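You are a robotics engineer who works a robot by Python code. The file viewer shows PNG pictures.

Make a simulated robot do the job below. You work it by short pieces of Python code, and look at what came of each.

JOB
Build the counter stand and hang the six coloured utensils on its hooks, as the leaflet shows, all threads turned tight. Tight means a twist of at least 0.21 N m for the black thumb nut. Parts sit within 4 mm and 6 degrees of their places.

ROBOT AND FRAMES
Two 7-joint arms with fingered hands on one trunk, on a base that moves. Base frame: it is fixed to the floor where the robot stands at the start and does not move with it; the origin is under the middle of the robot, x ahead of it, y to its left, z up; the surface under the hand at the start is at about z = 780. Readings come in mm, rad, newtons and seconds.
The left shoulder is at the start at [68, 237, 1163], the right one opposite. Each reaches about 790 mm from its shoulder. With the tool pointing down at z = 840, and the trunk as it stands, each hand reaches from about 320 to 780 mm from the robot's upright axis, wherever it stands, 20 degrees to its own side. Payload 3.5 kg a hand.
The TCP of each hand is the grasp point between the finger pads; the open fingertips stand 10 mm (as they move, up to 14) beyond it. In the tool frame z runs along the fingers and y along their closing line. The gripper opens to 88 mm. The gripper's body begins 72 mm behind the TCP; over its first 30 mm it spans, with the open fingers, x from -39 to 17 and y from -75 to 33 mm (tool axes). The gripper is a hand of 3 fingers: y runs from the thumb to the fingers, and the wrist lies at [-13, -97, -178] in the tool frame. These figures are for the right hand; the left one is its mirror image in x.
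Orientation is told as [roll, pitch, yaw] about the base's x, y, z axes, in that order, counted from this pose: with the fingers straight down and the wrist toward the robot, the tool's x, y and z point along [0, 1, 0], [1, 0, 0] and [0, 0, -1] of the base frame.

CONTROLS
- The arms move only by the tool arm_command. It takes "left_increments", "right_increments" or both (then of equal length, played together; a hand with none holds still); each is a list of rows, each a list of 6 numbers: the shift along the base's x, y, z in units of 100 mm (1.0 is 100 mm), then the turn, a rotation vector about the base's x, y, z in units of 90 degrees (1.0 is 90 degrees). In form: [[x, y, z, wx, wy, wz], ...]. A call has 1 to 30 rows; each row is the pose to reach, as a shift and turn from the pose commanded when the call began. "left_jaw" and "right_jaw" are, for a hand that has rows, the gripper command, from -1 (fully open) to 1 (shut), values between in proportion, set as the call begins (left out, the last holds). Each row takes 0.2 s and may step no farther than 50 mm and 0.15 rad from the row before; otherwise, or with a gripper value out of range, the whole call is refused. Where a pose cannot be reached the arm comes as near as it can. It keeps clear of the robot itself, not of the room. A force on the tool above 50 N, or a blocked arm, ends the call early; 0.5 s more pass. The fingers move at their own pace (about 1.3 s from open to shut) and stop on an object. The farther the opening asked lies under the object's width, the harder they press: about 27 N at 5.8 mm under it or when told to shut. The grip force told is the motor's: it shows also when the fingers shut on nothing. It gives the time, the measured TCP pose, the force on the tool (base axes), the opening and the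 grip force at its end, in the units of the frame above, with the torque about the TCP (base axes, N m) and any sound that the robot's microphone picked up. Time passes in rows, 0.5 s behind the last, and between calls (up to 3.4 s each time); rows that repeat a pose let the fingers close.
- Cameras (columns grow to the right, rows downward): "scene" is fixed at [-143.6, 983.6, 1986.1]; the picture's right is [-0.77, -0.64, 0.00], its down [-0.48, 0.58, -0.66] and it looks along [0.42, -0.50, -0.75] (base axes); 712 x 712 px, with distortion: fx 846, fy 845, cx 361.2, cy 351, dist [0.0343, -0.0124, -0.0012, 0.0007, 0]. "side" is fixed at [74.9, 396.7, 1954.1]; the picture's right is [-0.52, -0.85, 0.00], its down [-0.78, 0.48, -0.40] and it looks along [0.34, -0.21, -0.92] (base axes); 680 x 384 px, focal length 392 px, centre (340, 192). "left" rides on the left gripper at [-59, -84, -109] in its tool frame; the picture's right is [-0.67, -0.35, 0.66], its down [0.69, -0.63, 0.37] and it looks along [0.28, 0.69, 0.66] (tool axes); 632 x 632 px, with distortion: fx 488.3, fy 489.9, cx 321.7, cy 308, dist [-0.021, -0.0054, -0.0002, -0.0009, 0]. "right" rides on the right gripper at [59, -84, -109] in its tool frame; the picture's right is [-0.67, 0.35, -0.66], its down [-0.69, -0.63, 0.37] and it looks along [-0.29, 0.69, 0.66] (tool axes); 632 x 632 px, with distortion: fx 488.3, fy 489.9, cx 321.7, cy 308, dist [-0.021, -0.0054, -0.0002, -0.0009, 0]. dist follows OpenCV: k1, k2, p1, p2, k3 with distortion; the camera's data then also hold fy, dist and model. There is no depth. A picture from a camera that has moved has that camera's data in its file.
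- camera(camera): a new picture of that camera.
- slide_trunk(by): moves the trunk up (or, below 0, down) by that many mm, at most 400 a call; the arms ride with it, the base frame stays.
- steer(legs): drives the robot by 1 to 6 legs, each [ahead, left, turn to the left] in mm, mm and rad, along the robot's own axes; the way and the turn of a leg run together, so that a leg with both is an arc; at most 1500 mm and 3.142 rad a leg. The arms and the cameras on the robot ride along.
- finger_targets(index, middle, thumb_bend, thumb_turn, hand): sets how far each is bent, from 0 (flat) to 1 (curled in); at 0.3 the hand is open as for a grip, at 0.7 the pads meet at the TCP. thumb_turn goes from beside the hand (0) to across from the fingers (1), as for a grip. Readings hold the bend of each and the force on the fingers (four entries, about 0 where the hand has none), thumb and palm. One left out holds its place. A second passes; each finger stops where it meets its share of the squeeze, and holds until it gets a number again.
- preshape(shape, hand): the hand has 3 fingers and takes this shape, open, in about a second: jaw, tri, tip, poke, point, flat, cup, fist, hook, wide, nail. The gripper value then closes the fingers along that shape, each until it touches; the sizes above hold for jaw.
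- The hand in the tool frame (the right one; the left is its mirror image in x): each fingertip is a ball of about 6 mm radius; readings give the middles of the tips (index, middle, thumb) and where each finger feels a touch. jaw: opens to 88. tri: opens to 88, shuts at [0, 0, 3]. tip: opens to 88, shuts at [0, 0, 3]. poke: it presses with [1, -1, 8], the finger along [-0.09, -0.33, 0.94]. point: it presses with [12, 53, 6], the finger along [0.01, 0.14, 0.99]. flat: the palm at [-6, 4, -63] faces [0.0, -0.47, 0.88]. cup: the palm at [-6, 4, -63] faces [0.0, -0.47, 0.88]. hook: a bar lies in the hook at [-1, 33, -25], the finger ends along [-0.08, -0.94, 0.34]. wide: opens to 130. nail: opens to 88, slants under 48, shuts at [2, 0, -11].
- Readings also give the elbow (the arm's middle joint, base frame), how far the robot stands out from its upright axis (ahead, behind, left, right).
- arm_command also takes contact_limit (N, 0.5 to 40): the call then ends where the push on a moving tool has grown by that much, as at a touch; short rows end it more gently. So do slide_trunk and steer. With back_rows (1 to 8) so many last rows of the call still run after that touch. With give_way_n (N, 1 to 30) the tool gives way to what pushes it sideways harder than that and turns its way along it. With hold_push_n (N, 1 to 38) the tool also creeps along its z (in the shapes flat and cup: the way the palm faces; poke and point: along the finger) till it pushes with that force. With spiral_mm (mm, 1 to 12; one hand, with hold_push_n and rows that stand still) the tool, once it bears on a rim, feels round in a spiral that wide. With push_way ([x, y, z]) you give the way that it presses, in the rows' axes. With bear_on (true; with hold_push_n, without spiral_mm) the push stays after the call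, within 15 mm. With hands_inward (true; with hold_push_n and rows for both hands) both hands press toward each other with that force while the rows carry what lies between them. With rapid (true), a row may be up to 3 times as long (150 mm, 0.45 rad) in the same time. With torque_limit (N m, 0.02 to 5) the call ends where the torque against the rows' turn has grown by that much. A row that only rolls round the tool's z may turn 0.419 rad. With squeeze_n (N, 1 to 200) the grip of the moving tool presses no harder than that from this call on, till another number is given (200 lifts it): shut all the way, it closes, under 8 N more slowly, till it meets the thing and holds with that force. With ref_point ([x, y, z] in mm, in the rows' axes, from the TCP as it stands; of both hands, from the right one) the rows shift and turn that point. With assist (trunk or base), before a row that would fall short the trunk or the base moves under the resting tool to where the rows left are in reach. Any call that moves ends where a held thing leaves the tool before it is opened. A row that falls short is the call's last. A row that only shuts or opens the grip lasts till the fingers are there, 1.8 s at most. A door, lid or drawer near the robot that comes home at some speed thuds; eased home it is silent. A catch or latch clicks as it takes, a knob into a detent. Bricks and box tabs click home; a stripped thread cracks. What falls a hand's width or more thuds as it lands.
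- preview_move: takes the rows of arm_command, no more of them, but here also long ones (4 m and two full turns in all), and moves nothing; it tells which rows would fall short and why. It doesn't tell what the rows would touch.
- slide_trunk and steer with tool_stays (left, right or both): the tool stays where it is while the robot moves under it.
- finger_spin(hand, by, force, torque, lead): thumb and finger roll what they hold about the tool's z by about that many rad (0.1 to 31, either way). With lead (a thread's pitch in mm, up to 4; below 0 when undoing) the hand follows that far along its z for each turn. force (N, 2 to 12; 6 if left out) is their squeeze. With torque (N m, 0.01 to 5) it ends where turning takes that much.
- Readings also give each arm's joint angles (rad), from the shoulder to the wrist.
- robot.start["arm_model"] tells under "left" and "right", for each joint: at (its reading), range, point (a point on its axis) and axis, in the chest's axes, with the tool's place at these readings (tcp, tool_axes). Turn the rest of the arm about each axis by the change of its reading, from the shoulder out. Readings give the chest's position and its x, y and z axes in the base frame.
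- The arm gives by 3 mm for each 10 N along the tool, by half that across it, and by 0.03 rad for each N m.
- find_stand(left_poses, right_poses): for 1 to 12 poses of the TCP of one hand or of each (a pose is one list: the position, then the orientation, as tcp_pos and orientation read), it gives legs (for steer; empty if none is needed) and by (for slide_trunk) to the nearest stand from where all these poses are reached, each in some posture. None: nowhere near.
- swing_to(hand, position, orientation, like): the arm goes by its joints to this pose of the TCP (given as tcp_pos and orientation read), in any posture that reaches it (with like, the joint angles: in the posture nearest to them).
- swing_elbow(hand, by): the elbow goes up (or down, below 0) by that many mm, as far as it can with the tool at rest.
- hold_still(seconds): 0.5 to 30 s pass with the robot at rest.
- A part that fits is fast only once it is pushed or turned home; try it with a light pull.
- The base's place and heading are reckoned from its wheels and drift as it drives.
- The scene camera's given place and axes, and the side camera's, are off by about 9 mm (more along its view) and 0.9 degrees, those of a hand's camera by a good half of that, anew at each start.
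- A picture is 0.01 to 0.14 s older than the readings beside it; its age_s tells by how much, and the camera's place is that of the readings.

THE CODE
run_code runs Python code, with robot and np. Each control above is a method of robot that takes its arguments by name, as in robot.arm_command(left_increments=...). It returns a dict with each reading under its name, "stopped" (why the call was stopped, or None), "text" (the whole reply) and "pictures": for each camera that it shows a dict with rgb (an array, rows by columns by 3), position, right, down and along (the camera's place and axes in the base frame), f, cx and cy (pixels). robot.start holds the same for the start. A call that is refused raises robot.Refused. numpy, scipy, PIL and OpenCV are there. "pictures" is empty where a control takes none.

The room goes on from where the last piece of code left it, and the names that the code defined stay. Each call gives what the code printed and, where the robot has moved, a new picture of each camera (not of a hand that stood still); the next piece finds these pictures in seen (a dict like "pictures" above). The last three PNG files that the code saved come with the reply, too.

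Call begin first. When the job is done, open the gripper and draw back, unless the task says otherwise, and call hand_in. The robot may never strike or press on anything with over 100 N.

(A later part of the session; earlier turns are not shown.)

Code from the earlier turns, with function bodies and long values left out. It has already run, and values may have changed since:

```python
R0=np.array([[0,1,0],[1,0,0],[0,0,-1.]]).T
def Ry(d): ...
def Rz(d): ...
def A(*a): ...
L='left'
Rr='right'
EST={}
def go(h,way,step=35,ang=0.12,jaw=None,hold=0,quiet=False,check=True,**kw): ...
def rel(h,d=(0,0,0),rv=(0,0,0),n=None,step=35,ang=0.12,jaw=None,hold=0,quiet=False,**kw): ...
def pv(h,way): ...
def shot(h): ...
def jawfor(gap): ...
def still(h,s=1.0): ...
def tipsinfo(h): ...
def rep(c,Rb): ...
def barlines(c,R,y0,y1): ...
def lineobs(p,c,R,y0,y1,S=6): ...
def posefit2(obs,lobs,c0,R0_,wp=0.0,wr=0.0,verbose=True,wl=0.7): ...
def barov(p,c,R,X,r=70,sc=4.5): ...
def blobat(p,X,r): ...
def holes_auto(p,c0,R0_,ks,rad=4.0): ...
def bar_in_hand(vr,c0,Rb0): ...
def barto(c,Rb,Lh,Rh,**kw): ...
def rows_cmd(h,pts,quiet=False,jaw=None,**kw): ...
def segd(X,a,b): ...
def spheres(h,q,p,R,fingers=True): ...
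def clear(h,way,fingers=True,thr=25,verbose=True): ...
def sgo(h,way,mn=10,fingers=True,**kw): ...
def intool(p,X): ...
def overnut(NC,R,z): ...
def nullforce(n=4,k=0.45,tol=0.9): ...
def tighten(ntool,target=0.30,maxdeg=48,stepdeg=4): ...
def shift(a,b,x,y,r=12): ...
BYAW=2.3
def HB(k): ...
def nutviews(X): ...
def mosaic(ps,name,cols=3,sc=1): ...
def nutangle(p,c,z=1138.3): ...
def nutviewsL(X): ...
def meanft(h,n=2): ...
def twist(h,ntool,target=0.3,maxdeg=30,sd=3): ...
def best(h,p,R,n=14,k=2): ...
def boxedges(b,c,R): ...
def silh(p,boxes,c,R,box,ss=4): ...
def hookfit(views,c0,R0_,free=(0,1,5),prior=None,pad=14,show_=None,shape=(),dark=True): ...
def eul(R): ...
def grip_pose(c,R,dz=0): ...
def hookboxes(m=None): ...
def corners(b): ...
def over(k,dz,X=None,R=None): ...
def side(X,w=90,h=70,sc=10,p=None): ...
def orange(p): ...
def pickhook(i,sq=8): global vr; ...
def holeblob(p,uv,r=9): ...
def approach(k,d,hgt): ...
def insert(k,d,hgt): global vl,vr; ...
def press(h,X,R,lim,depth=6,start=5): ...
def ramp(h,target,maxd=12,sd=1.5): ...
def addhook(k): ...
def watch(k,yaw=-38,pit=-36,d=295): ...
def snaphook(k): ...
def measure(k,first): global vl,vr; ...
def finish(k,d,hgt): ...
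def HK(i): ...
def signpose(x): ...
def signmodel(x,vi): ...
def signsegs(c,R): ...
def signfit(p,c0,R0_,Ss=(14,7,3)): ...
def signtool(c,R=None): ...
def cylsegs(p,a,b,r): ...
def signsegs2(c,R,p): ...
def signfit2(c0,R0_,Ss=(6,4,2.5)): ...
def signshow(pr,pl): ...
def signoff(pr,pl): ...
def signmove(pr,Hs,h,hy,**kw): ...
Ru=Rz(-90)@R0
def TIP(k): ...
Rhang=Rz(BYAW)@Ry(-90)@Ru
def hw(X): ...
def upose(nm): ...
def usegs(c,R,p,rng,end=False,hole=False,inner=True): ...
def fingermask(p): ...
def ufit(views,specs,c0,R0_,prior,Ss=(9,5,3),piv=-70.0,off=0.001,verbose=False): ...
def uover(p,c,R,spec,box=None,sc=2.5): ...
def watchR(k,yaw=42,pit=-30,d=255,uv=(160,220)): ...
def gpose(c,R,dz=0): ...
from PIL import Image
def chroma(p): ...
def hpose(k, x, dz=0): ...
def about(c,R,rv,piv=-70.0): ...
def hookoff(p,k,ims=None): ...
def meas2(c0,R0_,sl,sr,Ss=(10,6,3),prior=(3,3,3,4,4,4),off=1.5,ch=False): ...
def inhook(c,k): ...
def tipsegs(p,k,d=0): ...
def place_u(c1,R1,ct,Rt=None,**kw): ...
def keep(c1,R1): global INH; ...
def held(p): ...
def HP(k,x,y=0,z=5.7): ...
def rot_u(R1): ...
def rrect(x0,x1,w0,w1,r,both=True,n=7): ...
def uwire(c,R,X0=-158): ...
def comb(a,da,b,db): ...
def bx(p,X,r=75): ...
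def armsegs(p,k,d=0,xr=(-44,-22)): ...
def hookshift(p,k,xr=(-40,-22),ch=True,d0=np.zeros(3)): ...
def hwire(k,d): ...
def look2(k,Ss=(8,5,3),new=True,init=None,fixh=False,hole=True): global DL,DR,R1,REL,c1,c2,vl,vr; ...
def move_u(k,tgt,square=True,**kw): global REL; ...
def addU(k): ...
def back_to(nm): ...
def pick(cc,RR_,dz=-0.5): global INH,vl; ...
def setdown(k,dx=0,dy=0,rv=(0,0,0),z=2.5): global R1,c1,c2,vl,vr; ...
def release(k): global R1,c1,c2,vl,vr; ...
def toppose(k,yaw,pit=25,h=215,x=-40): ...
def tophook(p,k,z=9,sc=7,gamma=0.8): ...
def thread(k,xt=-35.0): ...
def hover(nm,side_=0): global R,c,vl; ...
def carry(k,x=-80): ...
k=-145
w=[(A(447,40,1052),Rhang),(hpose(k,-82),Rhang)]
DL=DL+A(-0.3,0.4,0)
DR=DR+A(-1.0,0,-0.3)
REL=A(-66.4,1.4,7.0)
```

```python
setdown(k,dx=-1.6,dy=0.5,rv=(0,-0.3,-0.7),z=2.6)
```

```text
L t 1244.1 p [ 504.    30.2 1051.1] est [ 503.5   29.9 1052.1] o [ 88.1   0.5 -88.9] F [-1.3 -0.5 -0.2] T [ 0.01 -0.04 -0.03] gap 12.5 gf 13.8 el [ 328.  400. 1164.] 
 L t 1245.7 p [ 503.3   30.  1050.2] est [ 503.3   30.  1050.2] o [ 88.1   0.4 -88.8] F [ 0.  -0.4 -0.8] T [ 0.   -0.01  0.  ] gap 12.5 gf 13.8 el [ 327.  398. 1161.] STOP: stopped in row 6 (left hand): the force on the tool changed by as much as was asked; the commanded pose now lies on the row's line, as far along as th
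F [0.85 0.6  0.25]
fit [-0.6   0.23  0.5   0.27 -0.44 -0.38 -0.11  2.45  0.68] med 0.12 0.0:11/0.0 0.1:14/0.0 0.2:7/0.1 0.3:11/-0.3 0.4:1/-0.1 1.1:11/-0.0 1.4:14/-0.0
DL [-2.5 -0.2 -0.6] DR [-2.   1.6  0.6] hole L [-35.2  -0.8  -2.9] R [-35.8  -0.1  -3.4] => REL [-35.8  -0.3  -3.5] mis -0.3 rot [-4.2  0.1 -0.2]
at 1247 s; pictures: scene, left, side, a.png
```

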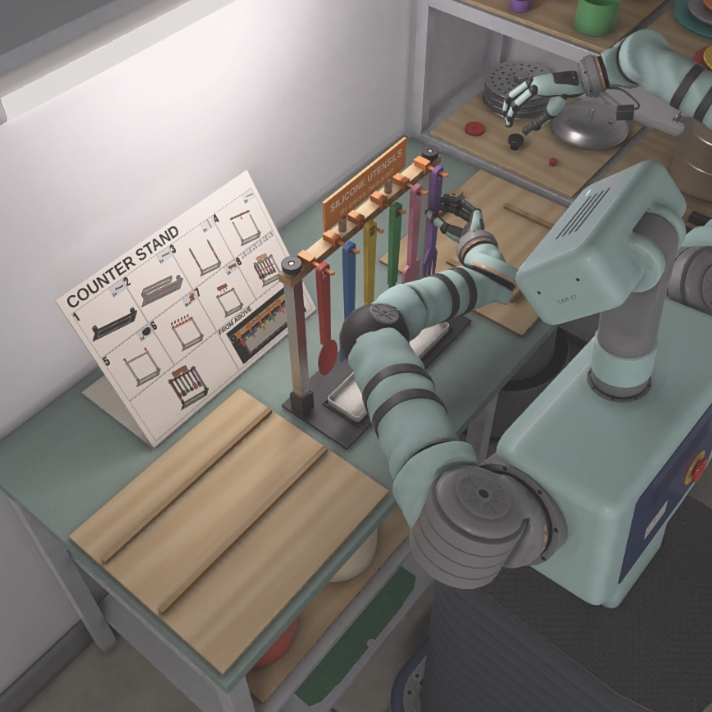

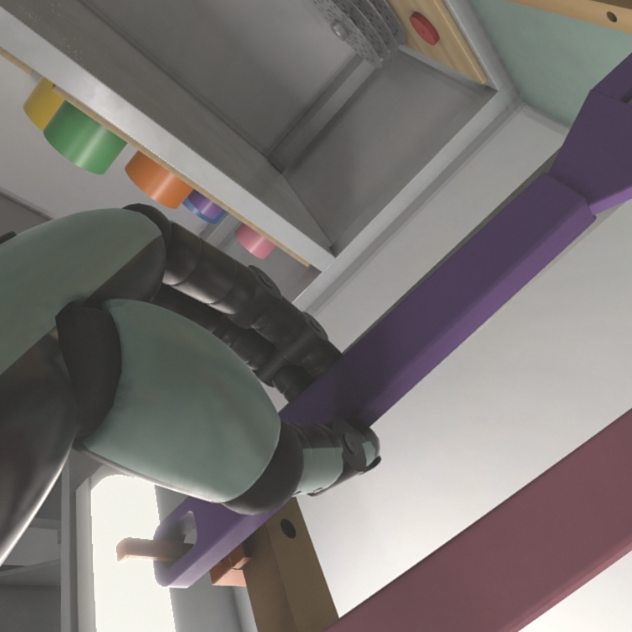

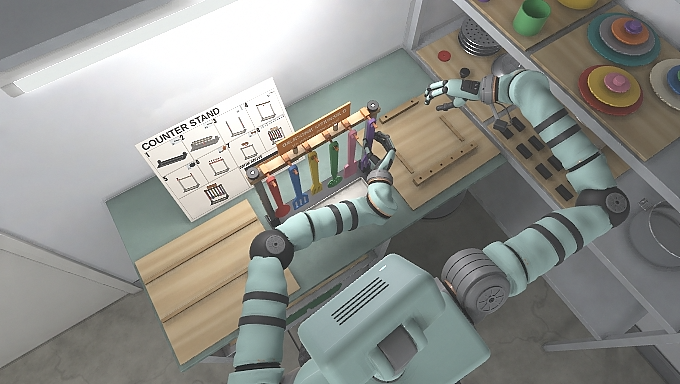

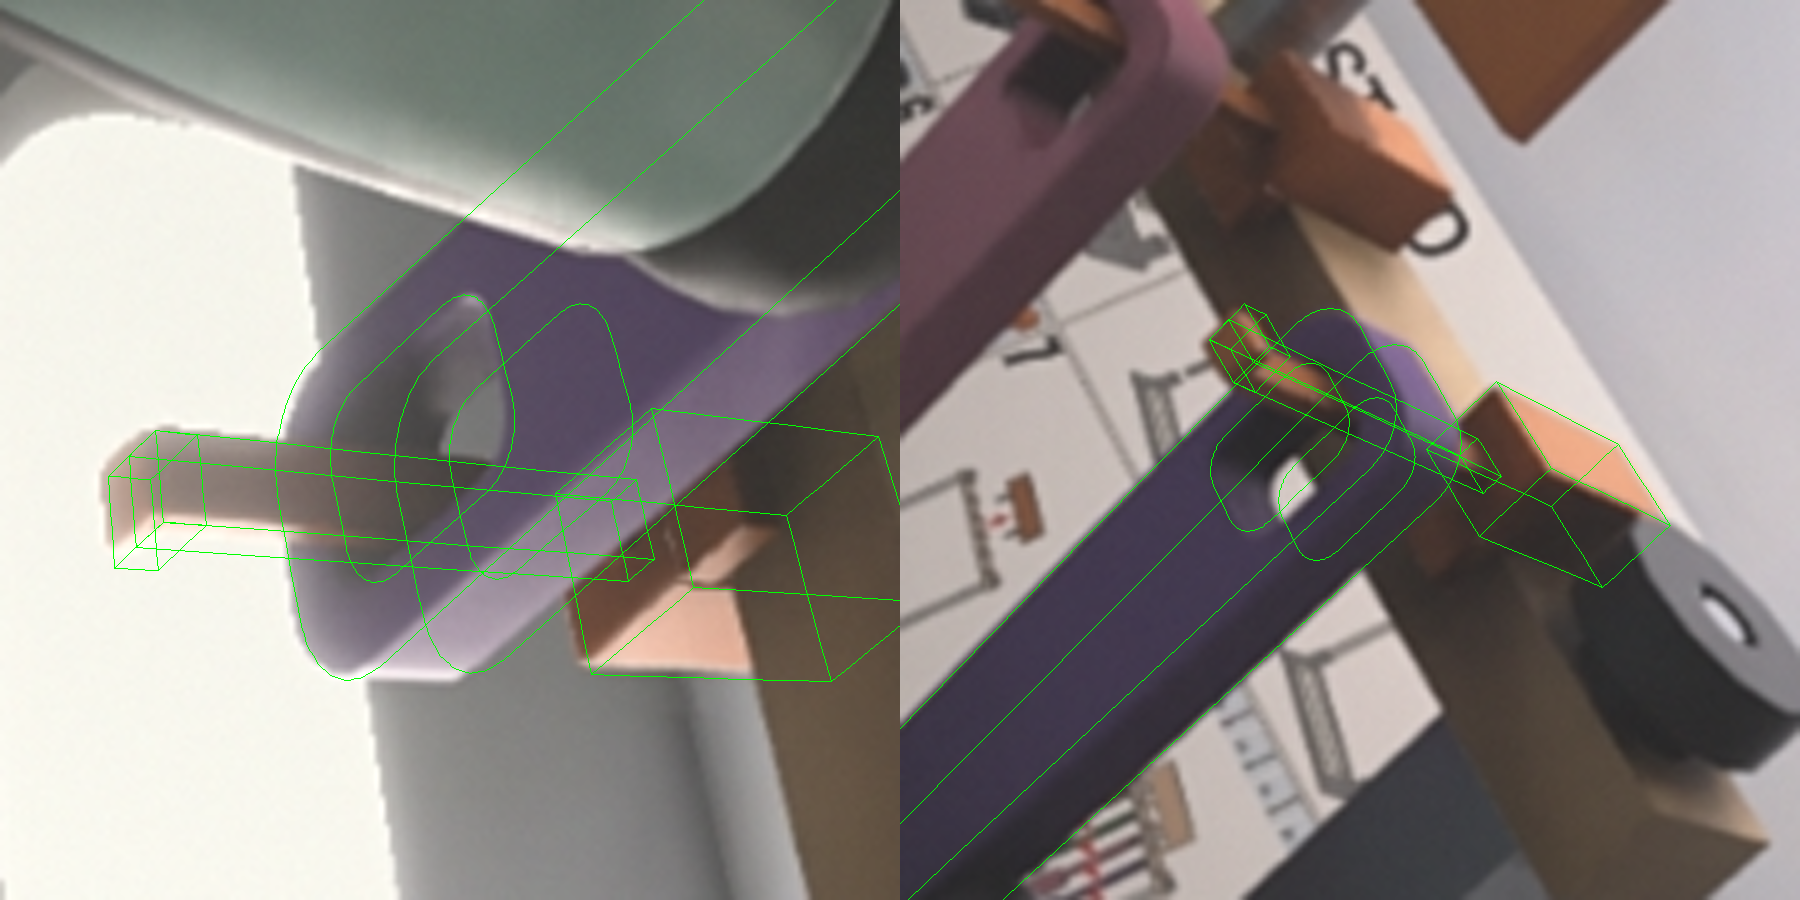

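```python
release(k)
```

```text
L t 1250.9 p [ 471.    30.5 1051.1] est [ 471.3   29.1 1050.7] o [ 88.1   0.5 -88.9] F [-0.4 -0.7 -0.1] T [-0.02  0.03  0.03] gap 36.7 gf 0.1 el [ 327.  401. 1151.] 
still L t 1252.9 p [ 471.4   30.5 1051. ] est [ 471.3   29.1 1050.7] o [ 88.1   0.5 -88.8] F [-0.1 -0.8 -0.3] T [-0.01  0.01 -0.03] gap 36.7 gf 0.1 el [ 327.  401. 1151.] 
fit [-1.66  0.02  3.05 -1.07 -0.79  0.2   0.17 -0.02  2.03] med 0.05 0.0:14/-0.0 0.1:14/0.0 0.2:4/1.0 0.3:7/-0.3 0.4:9/0.0 1.3:12/0.0 1.4:14/-0.0
hung [-36.8   0.3  -3.9] [-37.2  -1.4  -3.1] [-1.1 -0.8  0.2]
at 1253 s; pictures: scene, left, side, b.png
```

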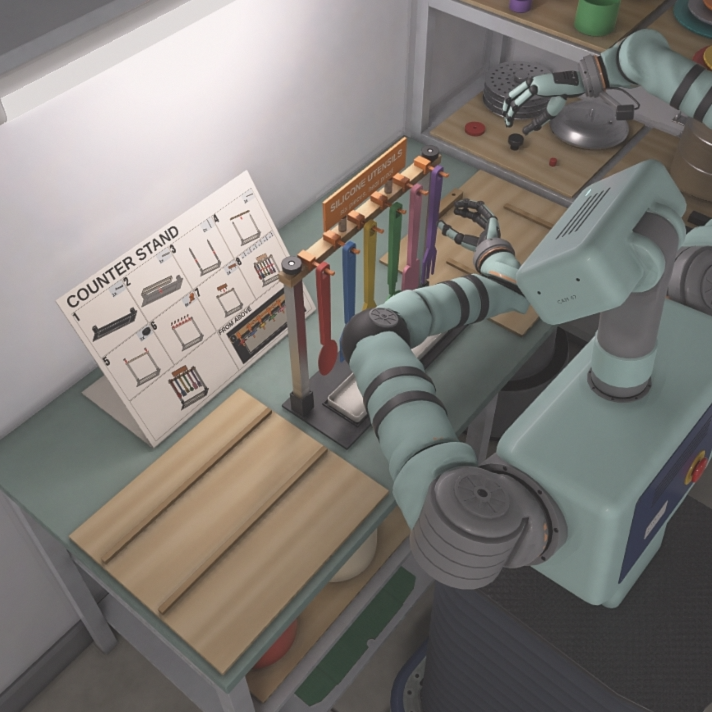

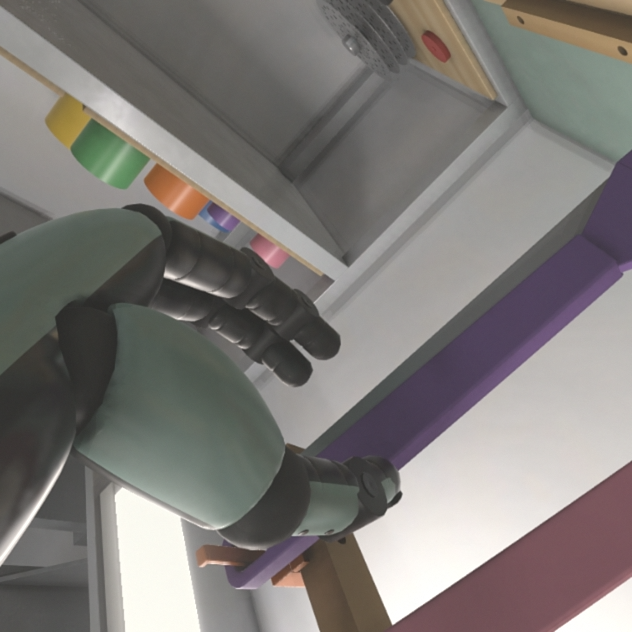

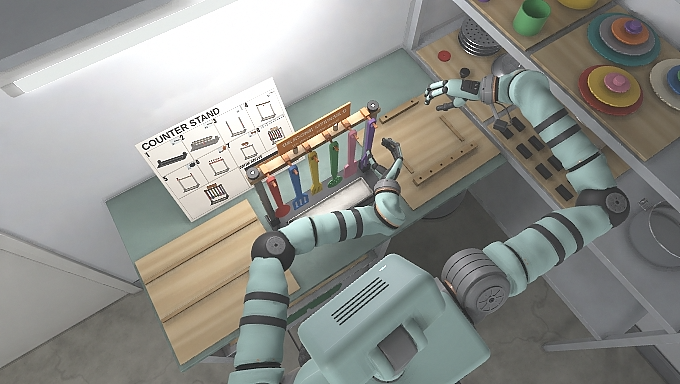

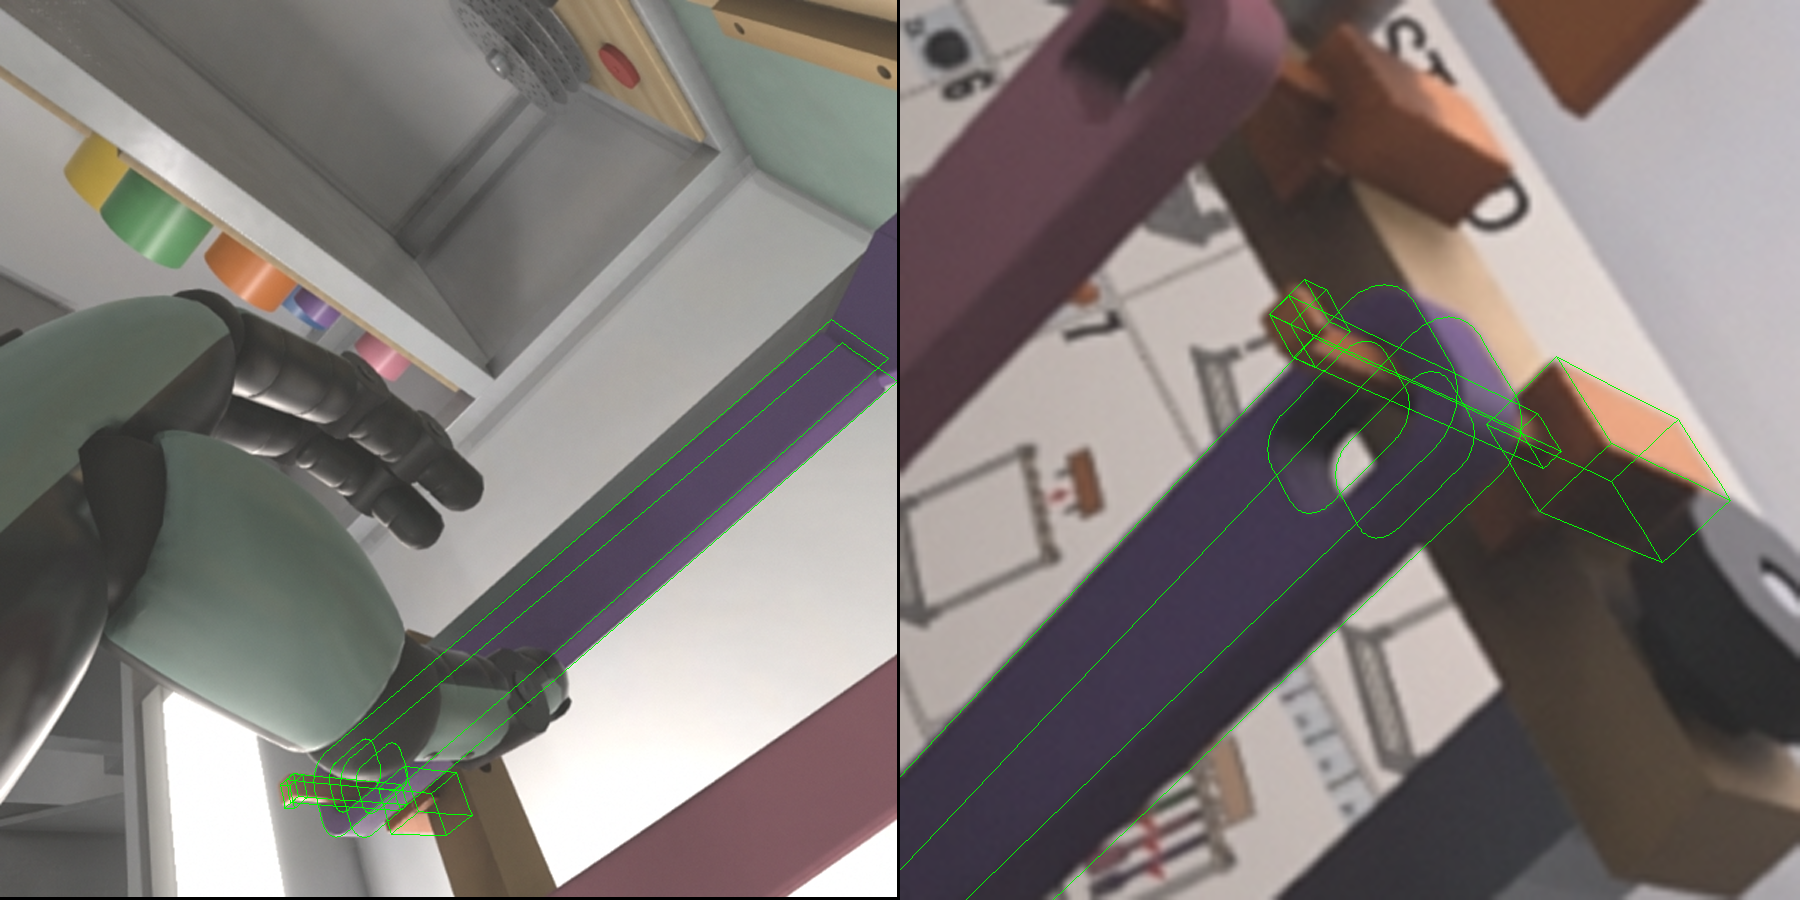

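```python
sgo(L,[(A(445,30,1048),Rhang),(A(440,180,1040),Rhang),(A(440,330,1020),Rhang),(A(455,400,1000),Rhang),(A(485,460,980),Rhang)],mn=15,quiet=True)
TV={}
pw,Rw=toppose(-130,-40,25,h=235)
w=[(A(430,-90,1225),Rz(30)@Ry(-15)@R0),(A(440,-50,1250),Rw),(pw,Rw)]
print(pv(Rr,w)); sgo(Rr,w,mn=25); TV[-145]=shot(Rr)
for kk in(-87,-29,29,87,145):
    pw,Rw=toppose(kk+15,-40,25,h=235); sgo(Rr,(pw,Rw),mn=25,quiet=True); TV[kk]=shot(Rr)
mosaic([tophook(TV[kk],kk,sc=9) for kk in(145,87,29,-29,-87,-145)],'b.png',3)
```

```text
every row is in reach
right fingertips at the last pose, as now bent (base frame): [[503.0, -25.0, 1225.0], [493.0, -37.0, 1225.0], [476.0, -9.0, 1240.0]]
 R t 1261.1 p [ 489.4  -19.5 1234.2] est [ 488.5  -19.8 1234.3] o [  0.   25.3 -40. ] F [-0.2 -1.   0.1] T [-0.02  0.02  0.  ] gap 22.7 gf 0.0 el [ 203. -110. 1367.]
at 1266 s; pictures: scene, right, left, side, b.png
```

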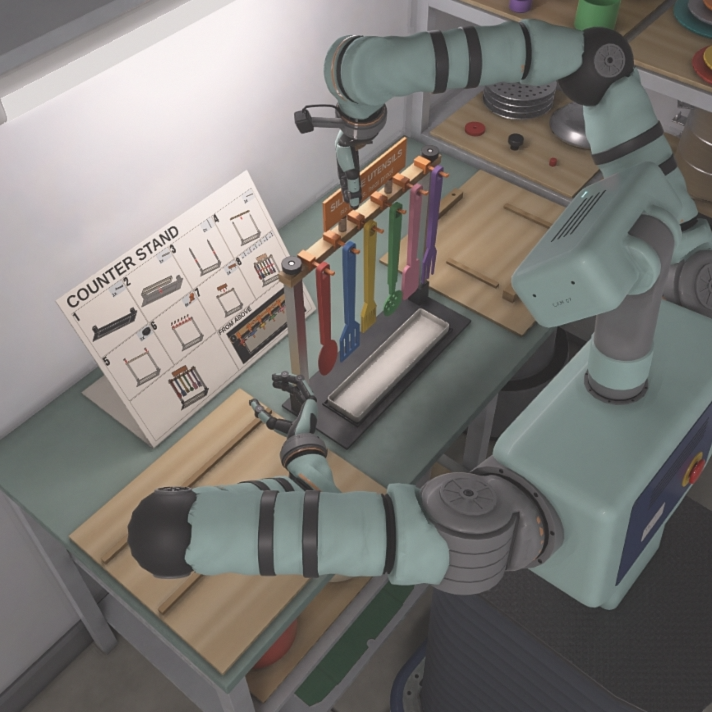

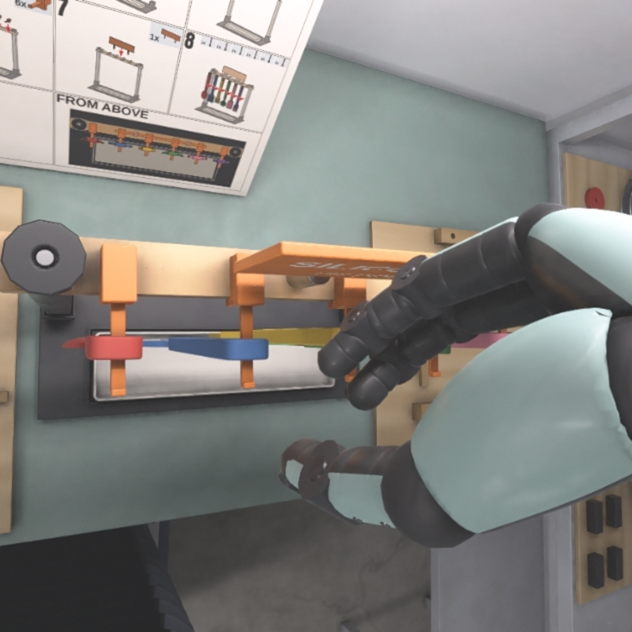

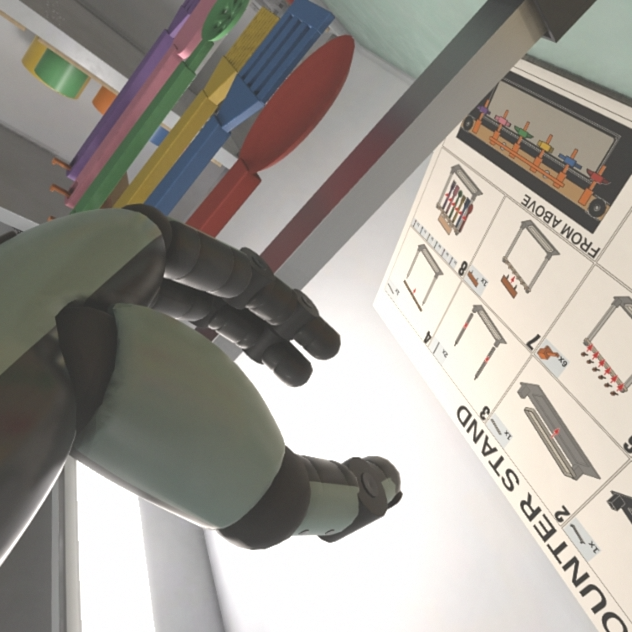

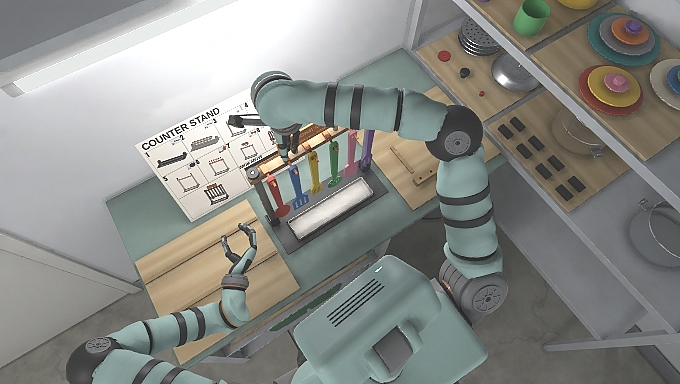

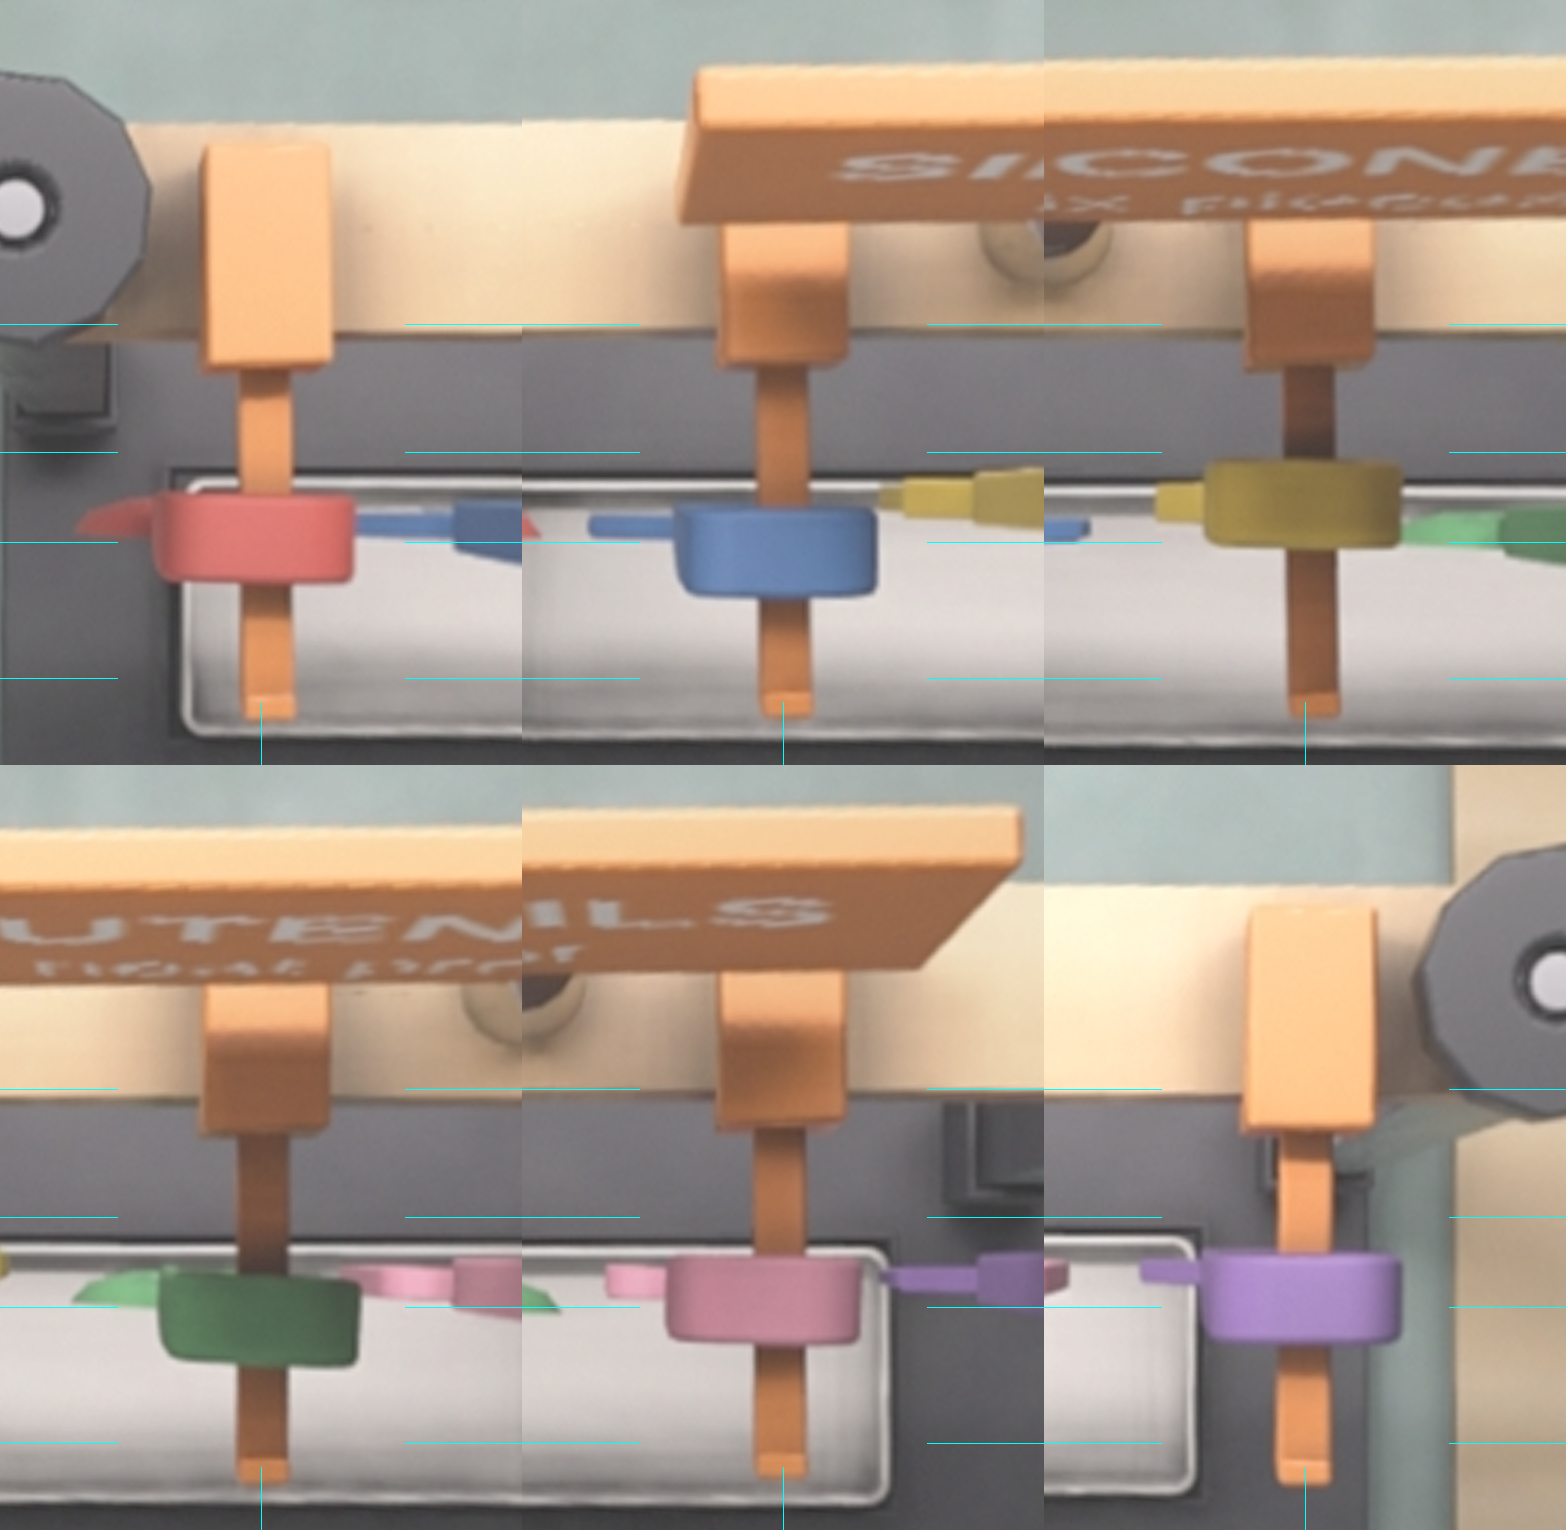

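```python
def topat(k):
    pw,Rw=toppose(k+15,-40,25,h=235); sgo(Rr,(pw,Rw),mn=25,quiet=True)
def approach(k,xh,dz=-41):
    DLk=A(-1.5,-0.5,-0.8)
    tp=HP(k,xh-2.6,0,dz)+DLk; pre=tp+Rz(BYAW)@A(-30,0,0); p0=EST[L][0]
    w=[]
    if p0[1]>400: w+=[(A(455,400,1010),Rhang),(A(440,330,1040),Rhang)]
    else: w+=[(A(445,p0[1],1070),Rhang)]
    w+=[(A(445,pre[1],1075),Rhang),(pre,Rhang)]
    sgo(L,w,mn=12,quiet=True)
    print(clear(L,(tp,Rhang),thr=20))
    r=go(L,(tp,Rhang),step=5,contact_limit=2)
    return r
k=29; topat(k); approach(k,-31.6)
vt=shot(Rr); vl=shot(L)
mosaic([tophook(vt,k,sc=9),Image.fromarray(vl['rgb'])],'b.png',2)
```

```text
clear left {'u29': (19, 'tip', [471.0, 202.0, 1082.0])}
   clear left {'bar': (18, 'tip', [501.0, 203.0, 1082.0]), 'u87': (13, 'fing', [501.0, 203.0, 1082.0]), 'u29': (6, 'tip', [501.0, 203.0, 1082.0]), 'u-29': (13, 'fing', [501.0, 203.0, 1082.0])}
6
 L t 1271.9 p [ 502.3  203.1 1081.6] est [ 501.3  203.2 1081.8] o [ 90.4   0.1 -87.7] F [-0.3  0.1 -0.2] T [0.   0.   0.04] gap 37.0 gf 0.1 el [ 372.  560. 1191.]
at 1272 s; pictures: scene, right, left, side, b.png
```

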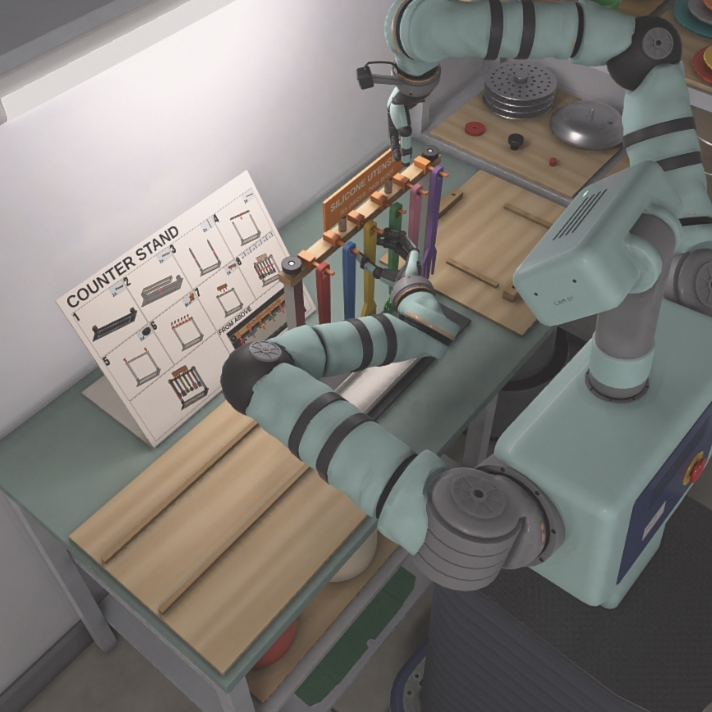

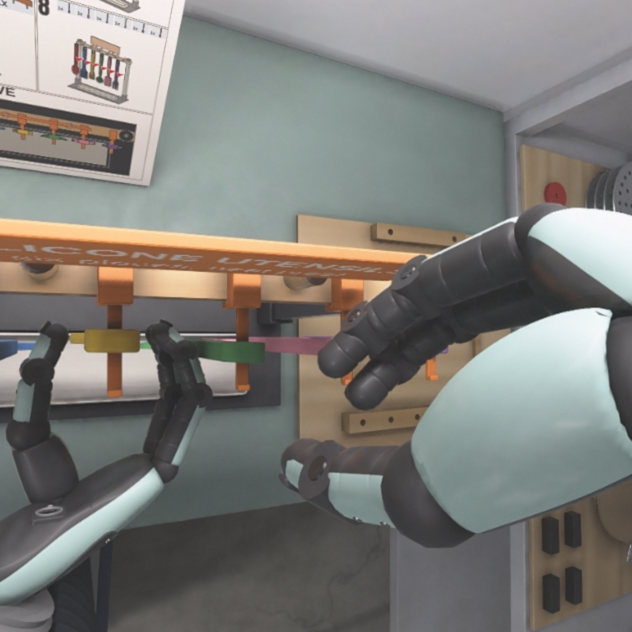

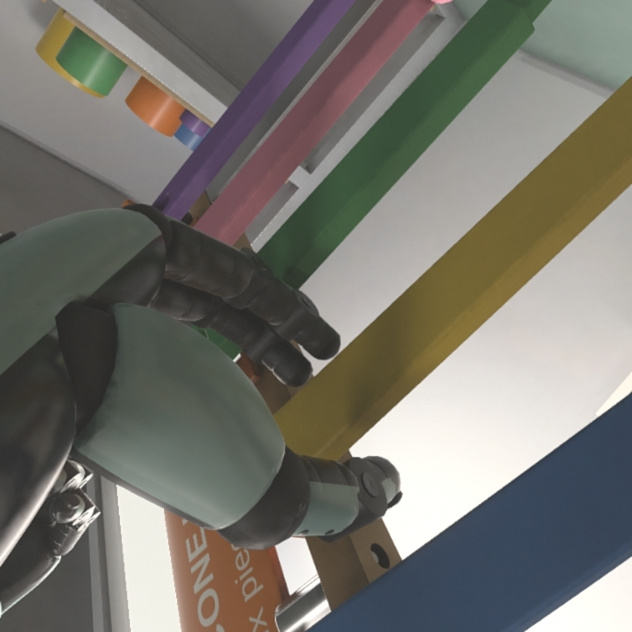

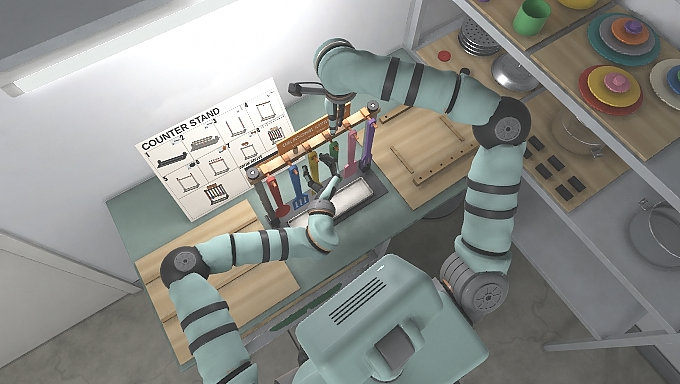

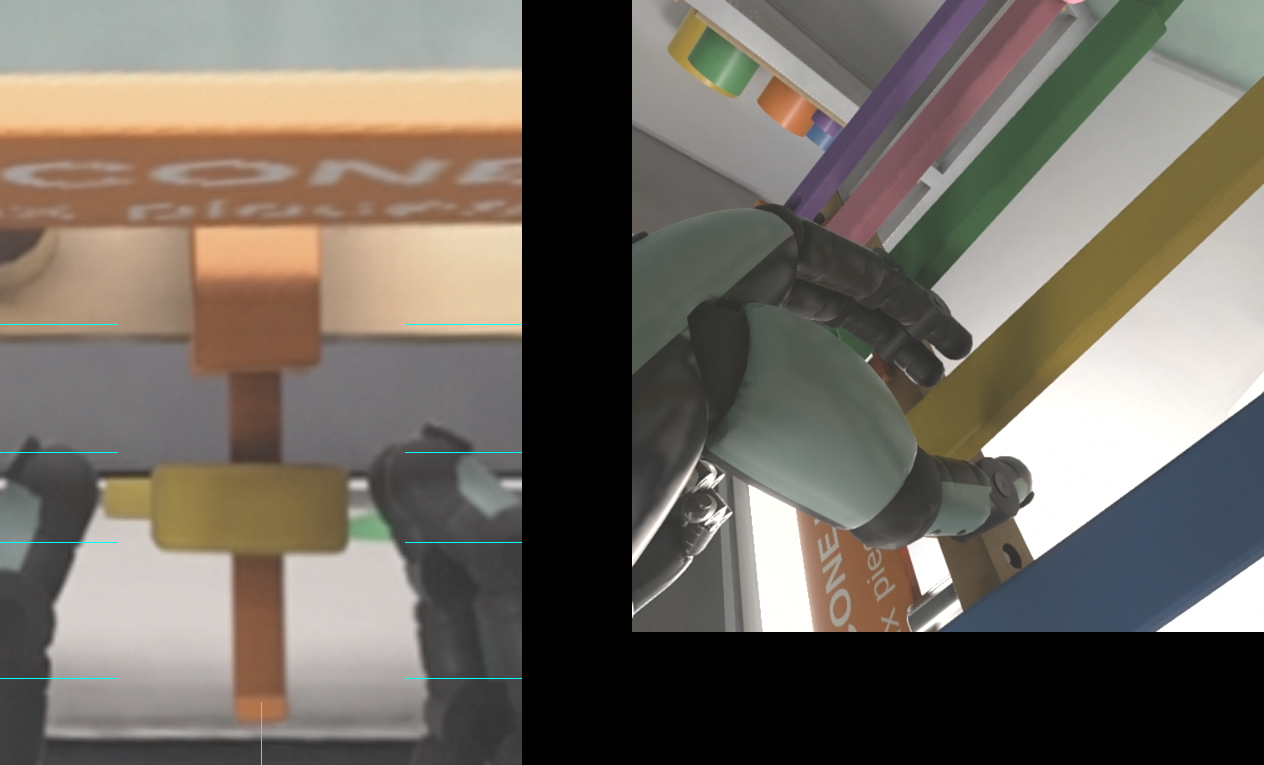

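```python
rel(L,Rz(BYAW)@A(-2.5,0.5,0),n=2,quiet=True)
rel(L,(0,0,0),n=1,jaw=1.0,squeeze_n=7,hold=7); tipsinfo(L)
v1=shot(Rr)
rel(L,(0,0,2),n=2,quiet=True); rel(L,Rz(BYAW)@A(-3,0,0),n=3,contact_limit=2)
v2=shot(Rr)
mosaic([tophook(v1,k,sc=9),tophook(v2,k,sc=9)],'b.png',2)
```

```text
L t 1275.0 p [ 498.3  203.2 1082.3] est [ 498.6  203.4 1082. ] o [ 90.4   0.1 -87.7] F [-0.4  0.5  0.5] T [ 0.01 -0.01 -0.03] gap 17.0 gf 6.9 el [ 374.  559. 1192.] 
   tips [[-4.8, 13.3, 2.7], [9.1, 14.2, 3.3], [-0.3, -15.1, 1.5]] ff [4.1, 2.5, 0.1, 0.0, 6.9, 0.0] bend [0.63, 0.63, 0.62, 1.0]
 L t 1276.7 p [ 496.1  203.9 1084.6] est [ 495.6  203.4 1084.1] o [ 90.4   0.1 -87.7] F [-0.5  0.2 -1.4] T [-0.01  0.04 -0.01] gap 15.2 gf 7.0 el [ 373.  554. 1195.]
at 1277 s; pictures: scene, left, side, b.png
```

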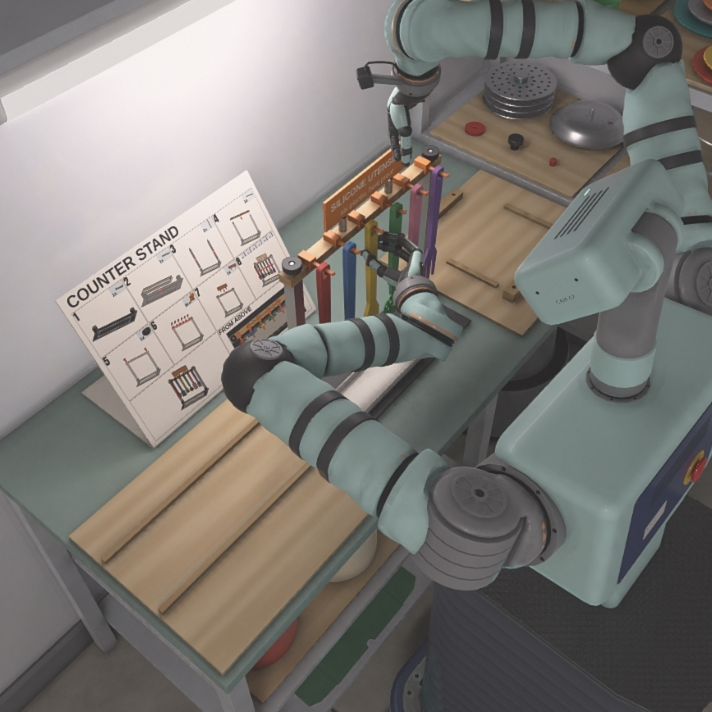

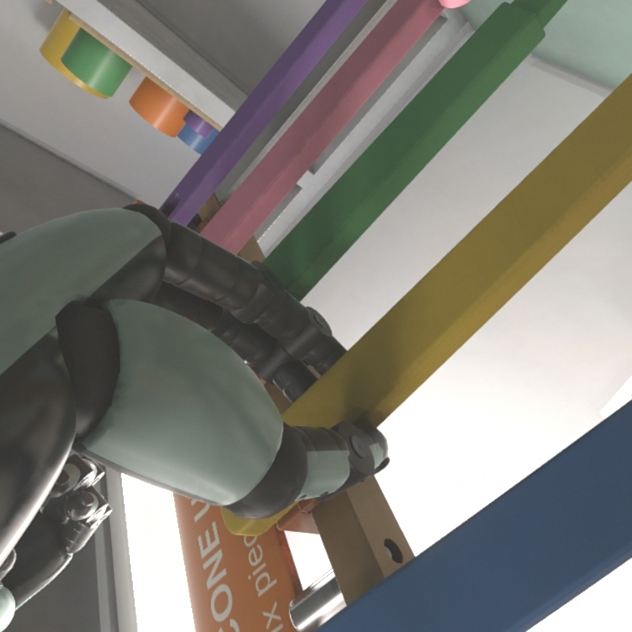

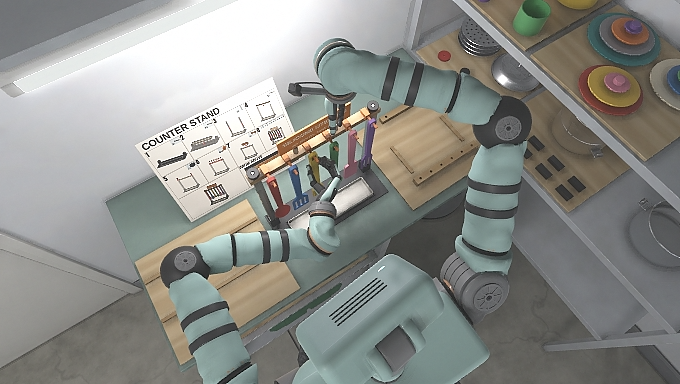

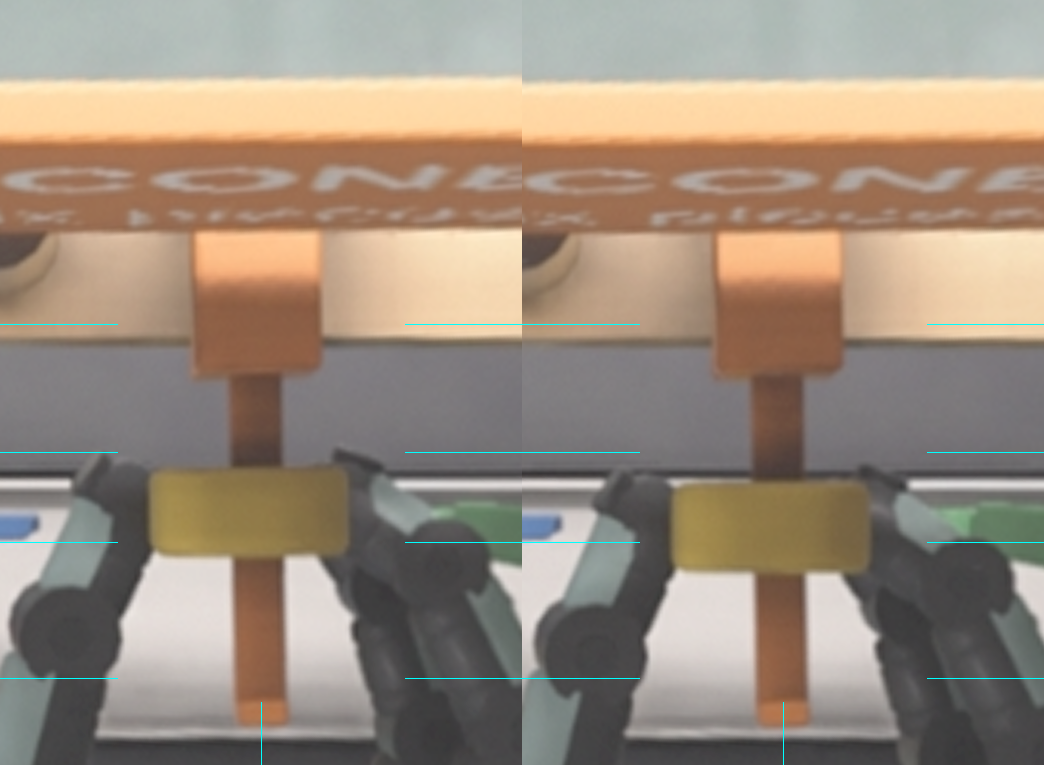

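```python
rel(L,Rz(BYAW)@A(-1.6,0,0),n=2,quiet=True)
v1=shot(Rr)
rel(L,(0,0,-2.6),n=5,contact_limit=1.5)
v2=shot(Rr)
mosaic([tophook(v1,k,sc=9),tophook(v2,k,sc=9)],'b.png',2)
```

```text
L t 1278.9 p [ 494.8  203.5 1082.2] est [ 494.8  203.5 1082.2] o [ 90.4   0.1 -87.7] F [-0.6 -0.3  2.4] T [-0.01 -0.02  0.03] gap 15.7 gf 7.3 el [ 371.  559. 1192.] STOP: stopped in row 5 (left hand): the force on the tool changed by as much as was asked; the commanded pose now lies on the row's line, as far along as th
at 1279 s; pictures: scene, side, b.png
```

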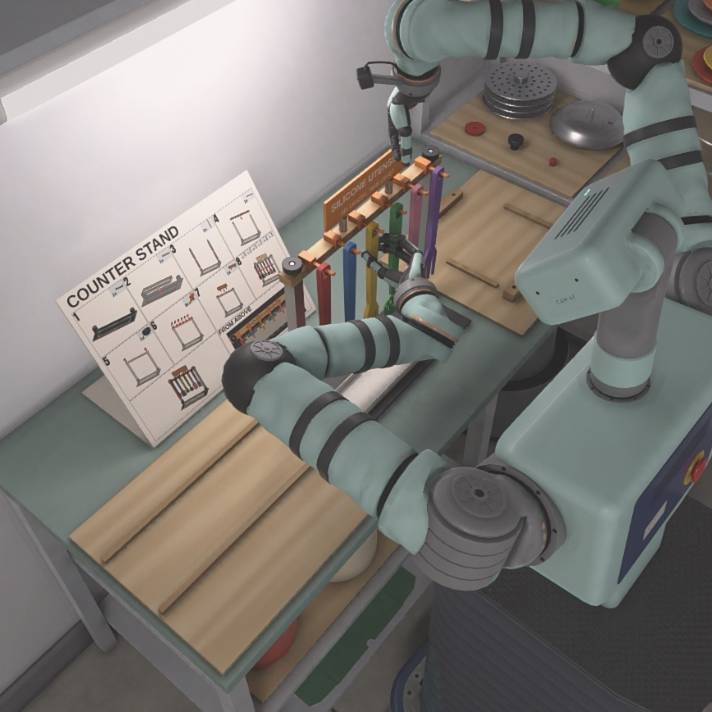

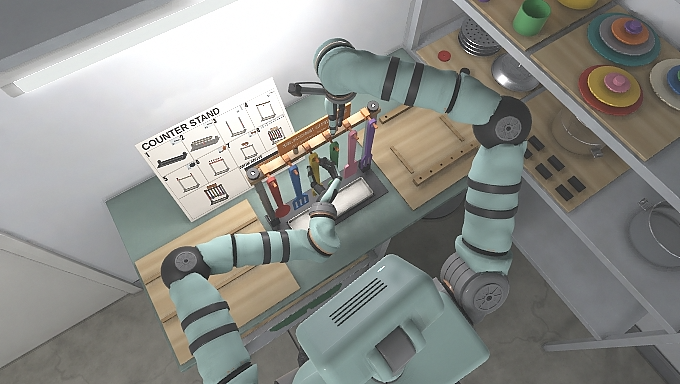

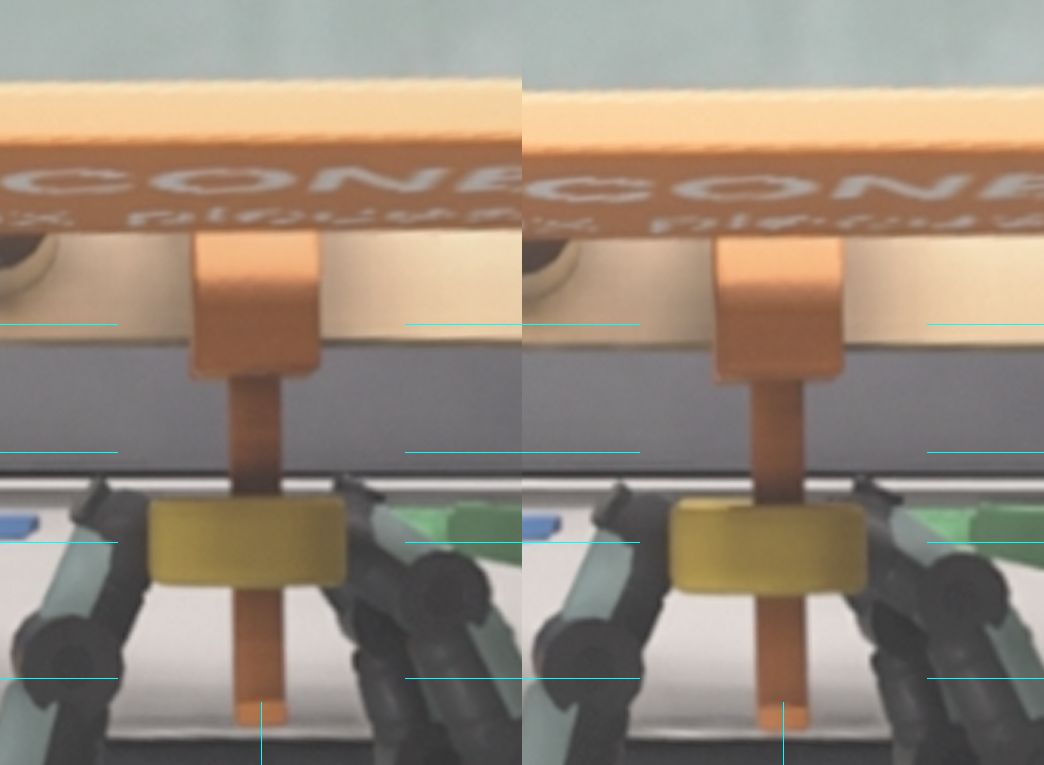

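```python
def letgo(k):
    rel(L,(0,0,0.6),n=1,quiet=True)
    rel(L,(0,0,0),n=1,jaw=jawfor(34),hold=4,quiet=True)
    rel(L,Rz(BYAW)@A(-32,0,0),n=5,contact_limit=2)
    still(L,1); return shot(Rr)
v1=letgo(k)
k=-29; topat(k); approach(k,-37.0-2.5); v2=shot(Rr)
mosaic([tophook(v1,29,sc=9),tophook(v2,k,sc=9)],'b.png',2)
```

```text
L t 1283.4 p [ 461.8  202.2 1082.4] est [ 462.2  202.1 1083. ] o [ 90.2   0.1 -87.7] F [0.7 0.1 0.4] T [0.01 0.   0.02] gap 31.4 gf 0.0 el [ 371.  551. 1178.] 
still L t 1284.4 p [ 461.8  202.1 1082.5] est [ 462.2  202.1 1083. ] o [ 90.4   0.1 -87.7] F [-0.5 -0.7 -0.4] T [-0.04 -0.02  0.01] gap 31.4 gf 0.0 el [ 371.  551. 1178.] 
   clear left {'u29': (17, 'tip', [495.0, 145.0, 1082.0]), 'u-29': (6, 'tip', [495.0, 145.0, 1082.0]), 'u-87': (16, 'tip', [495.0, 145.0, 1082.0])}
6
 L t 1288.6 p [ 496.1  145.6 1081.8] est [ 495.6  145.1 1081.8] o [ 89.8  -0.1 -87.6] F [ 0.4 -0.1 -0.6] T [ 0.01 -0.01 -0.02] gap 31.3 gf 0.0 el [ 366.  503. 1186.]
at 1289 s; pictures: scene, right, left, side, b.png
```

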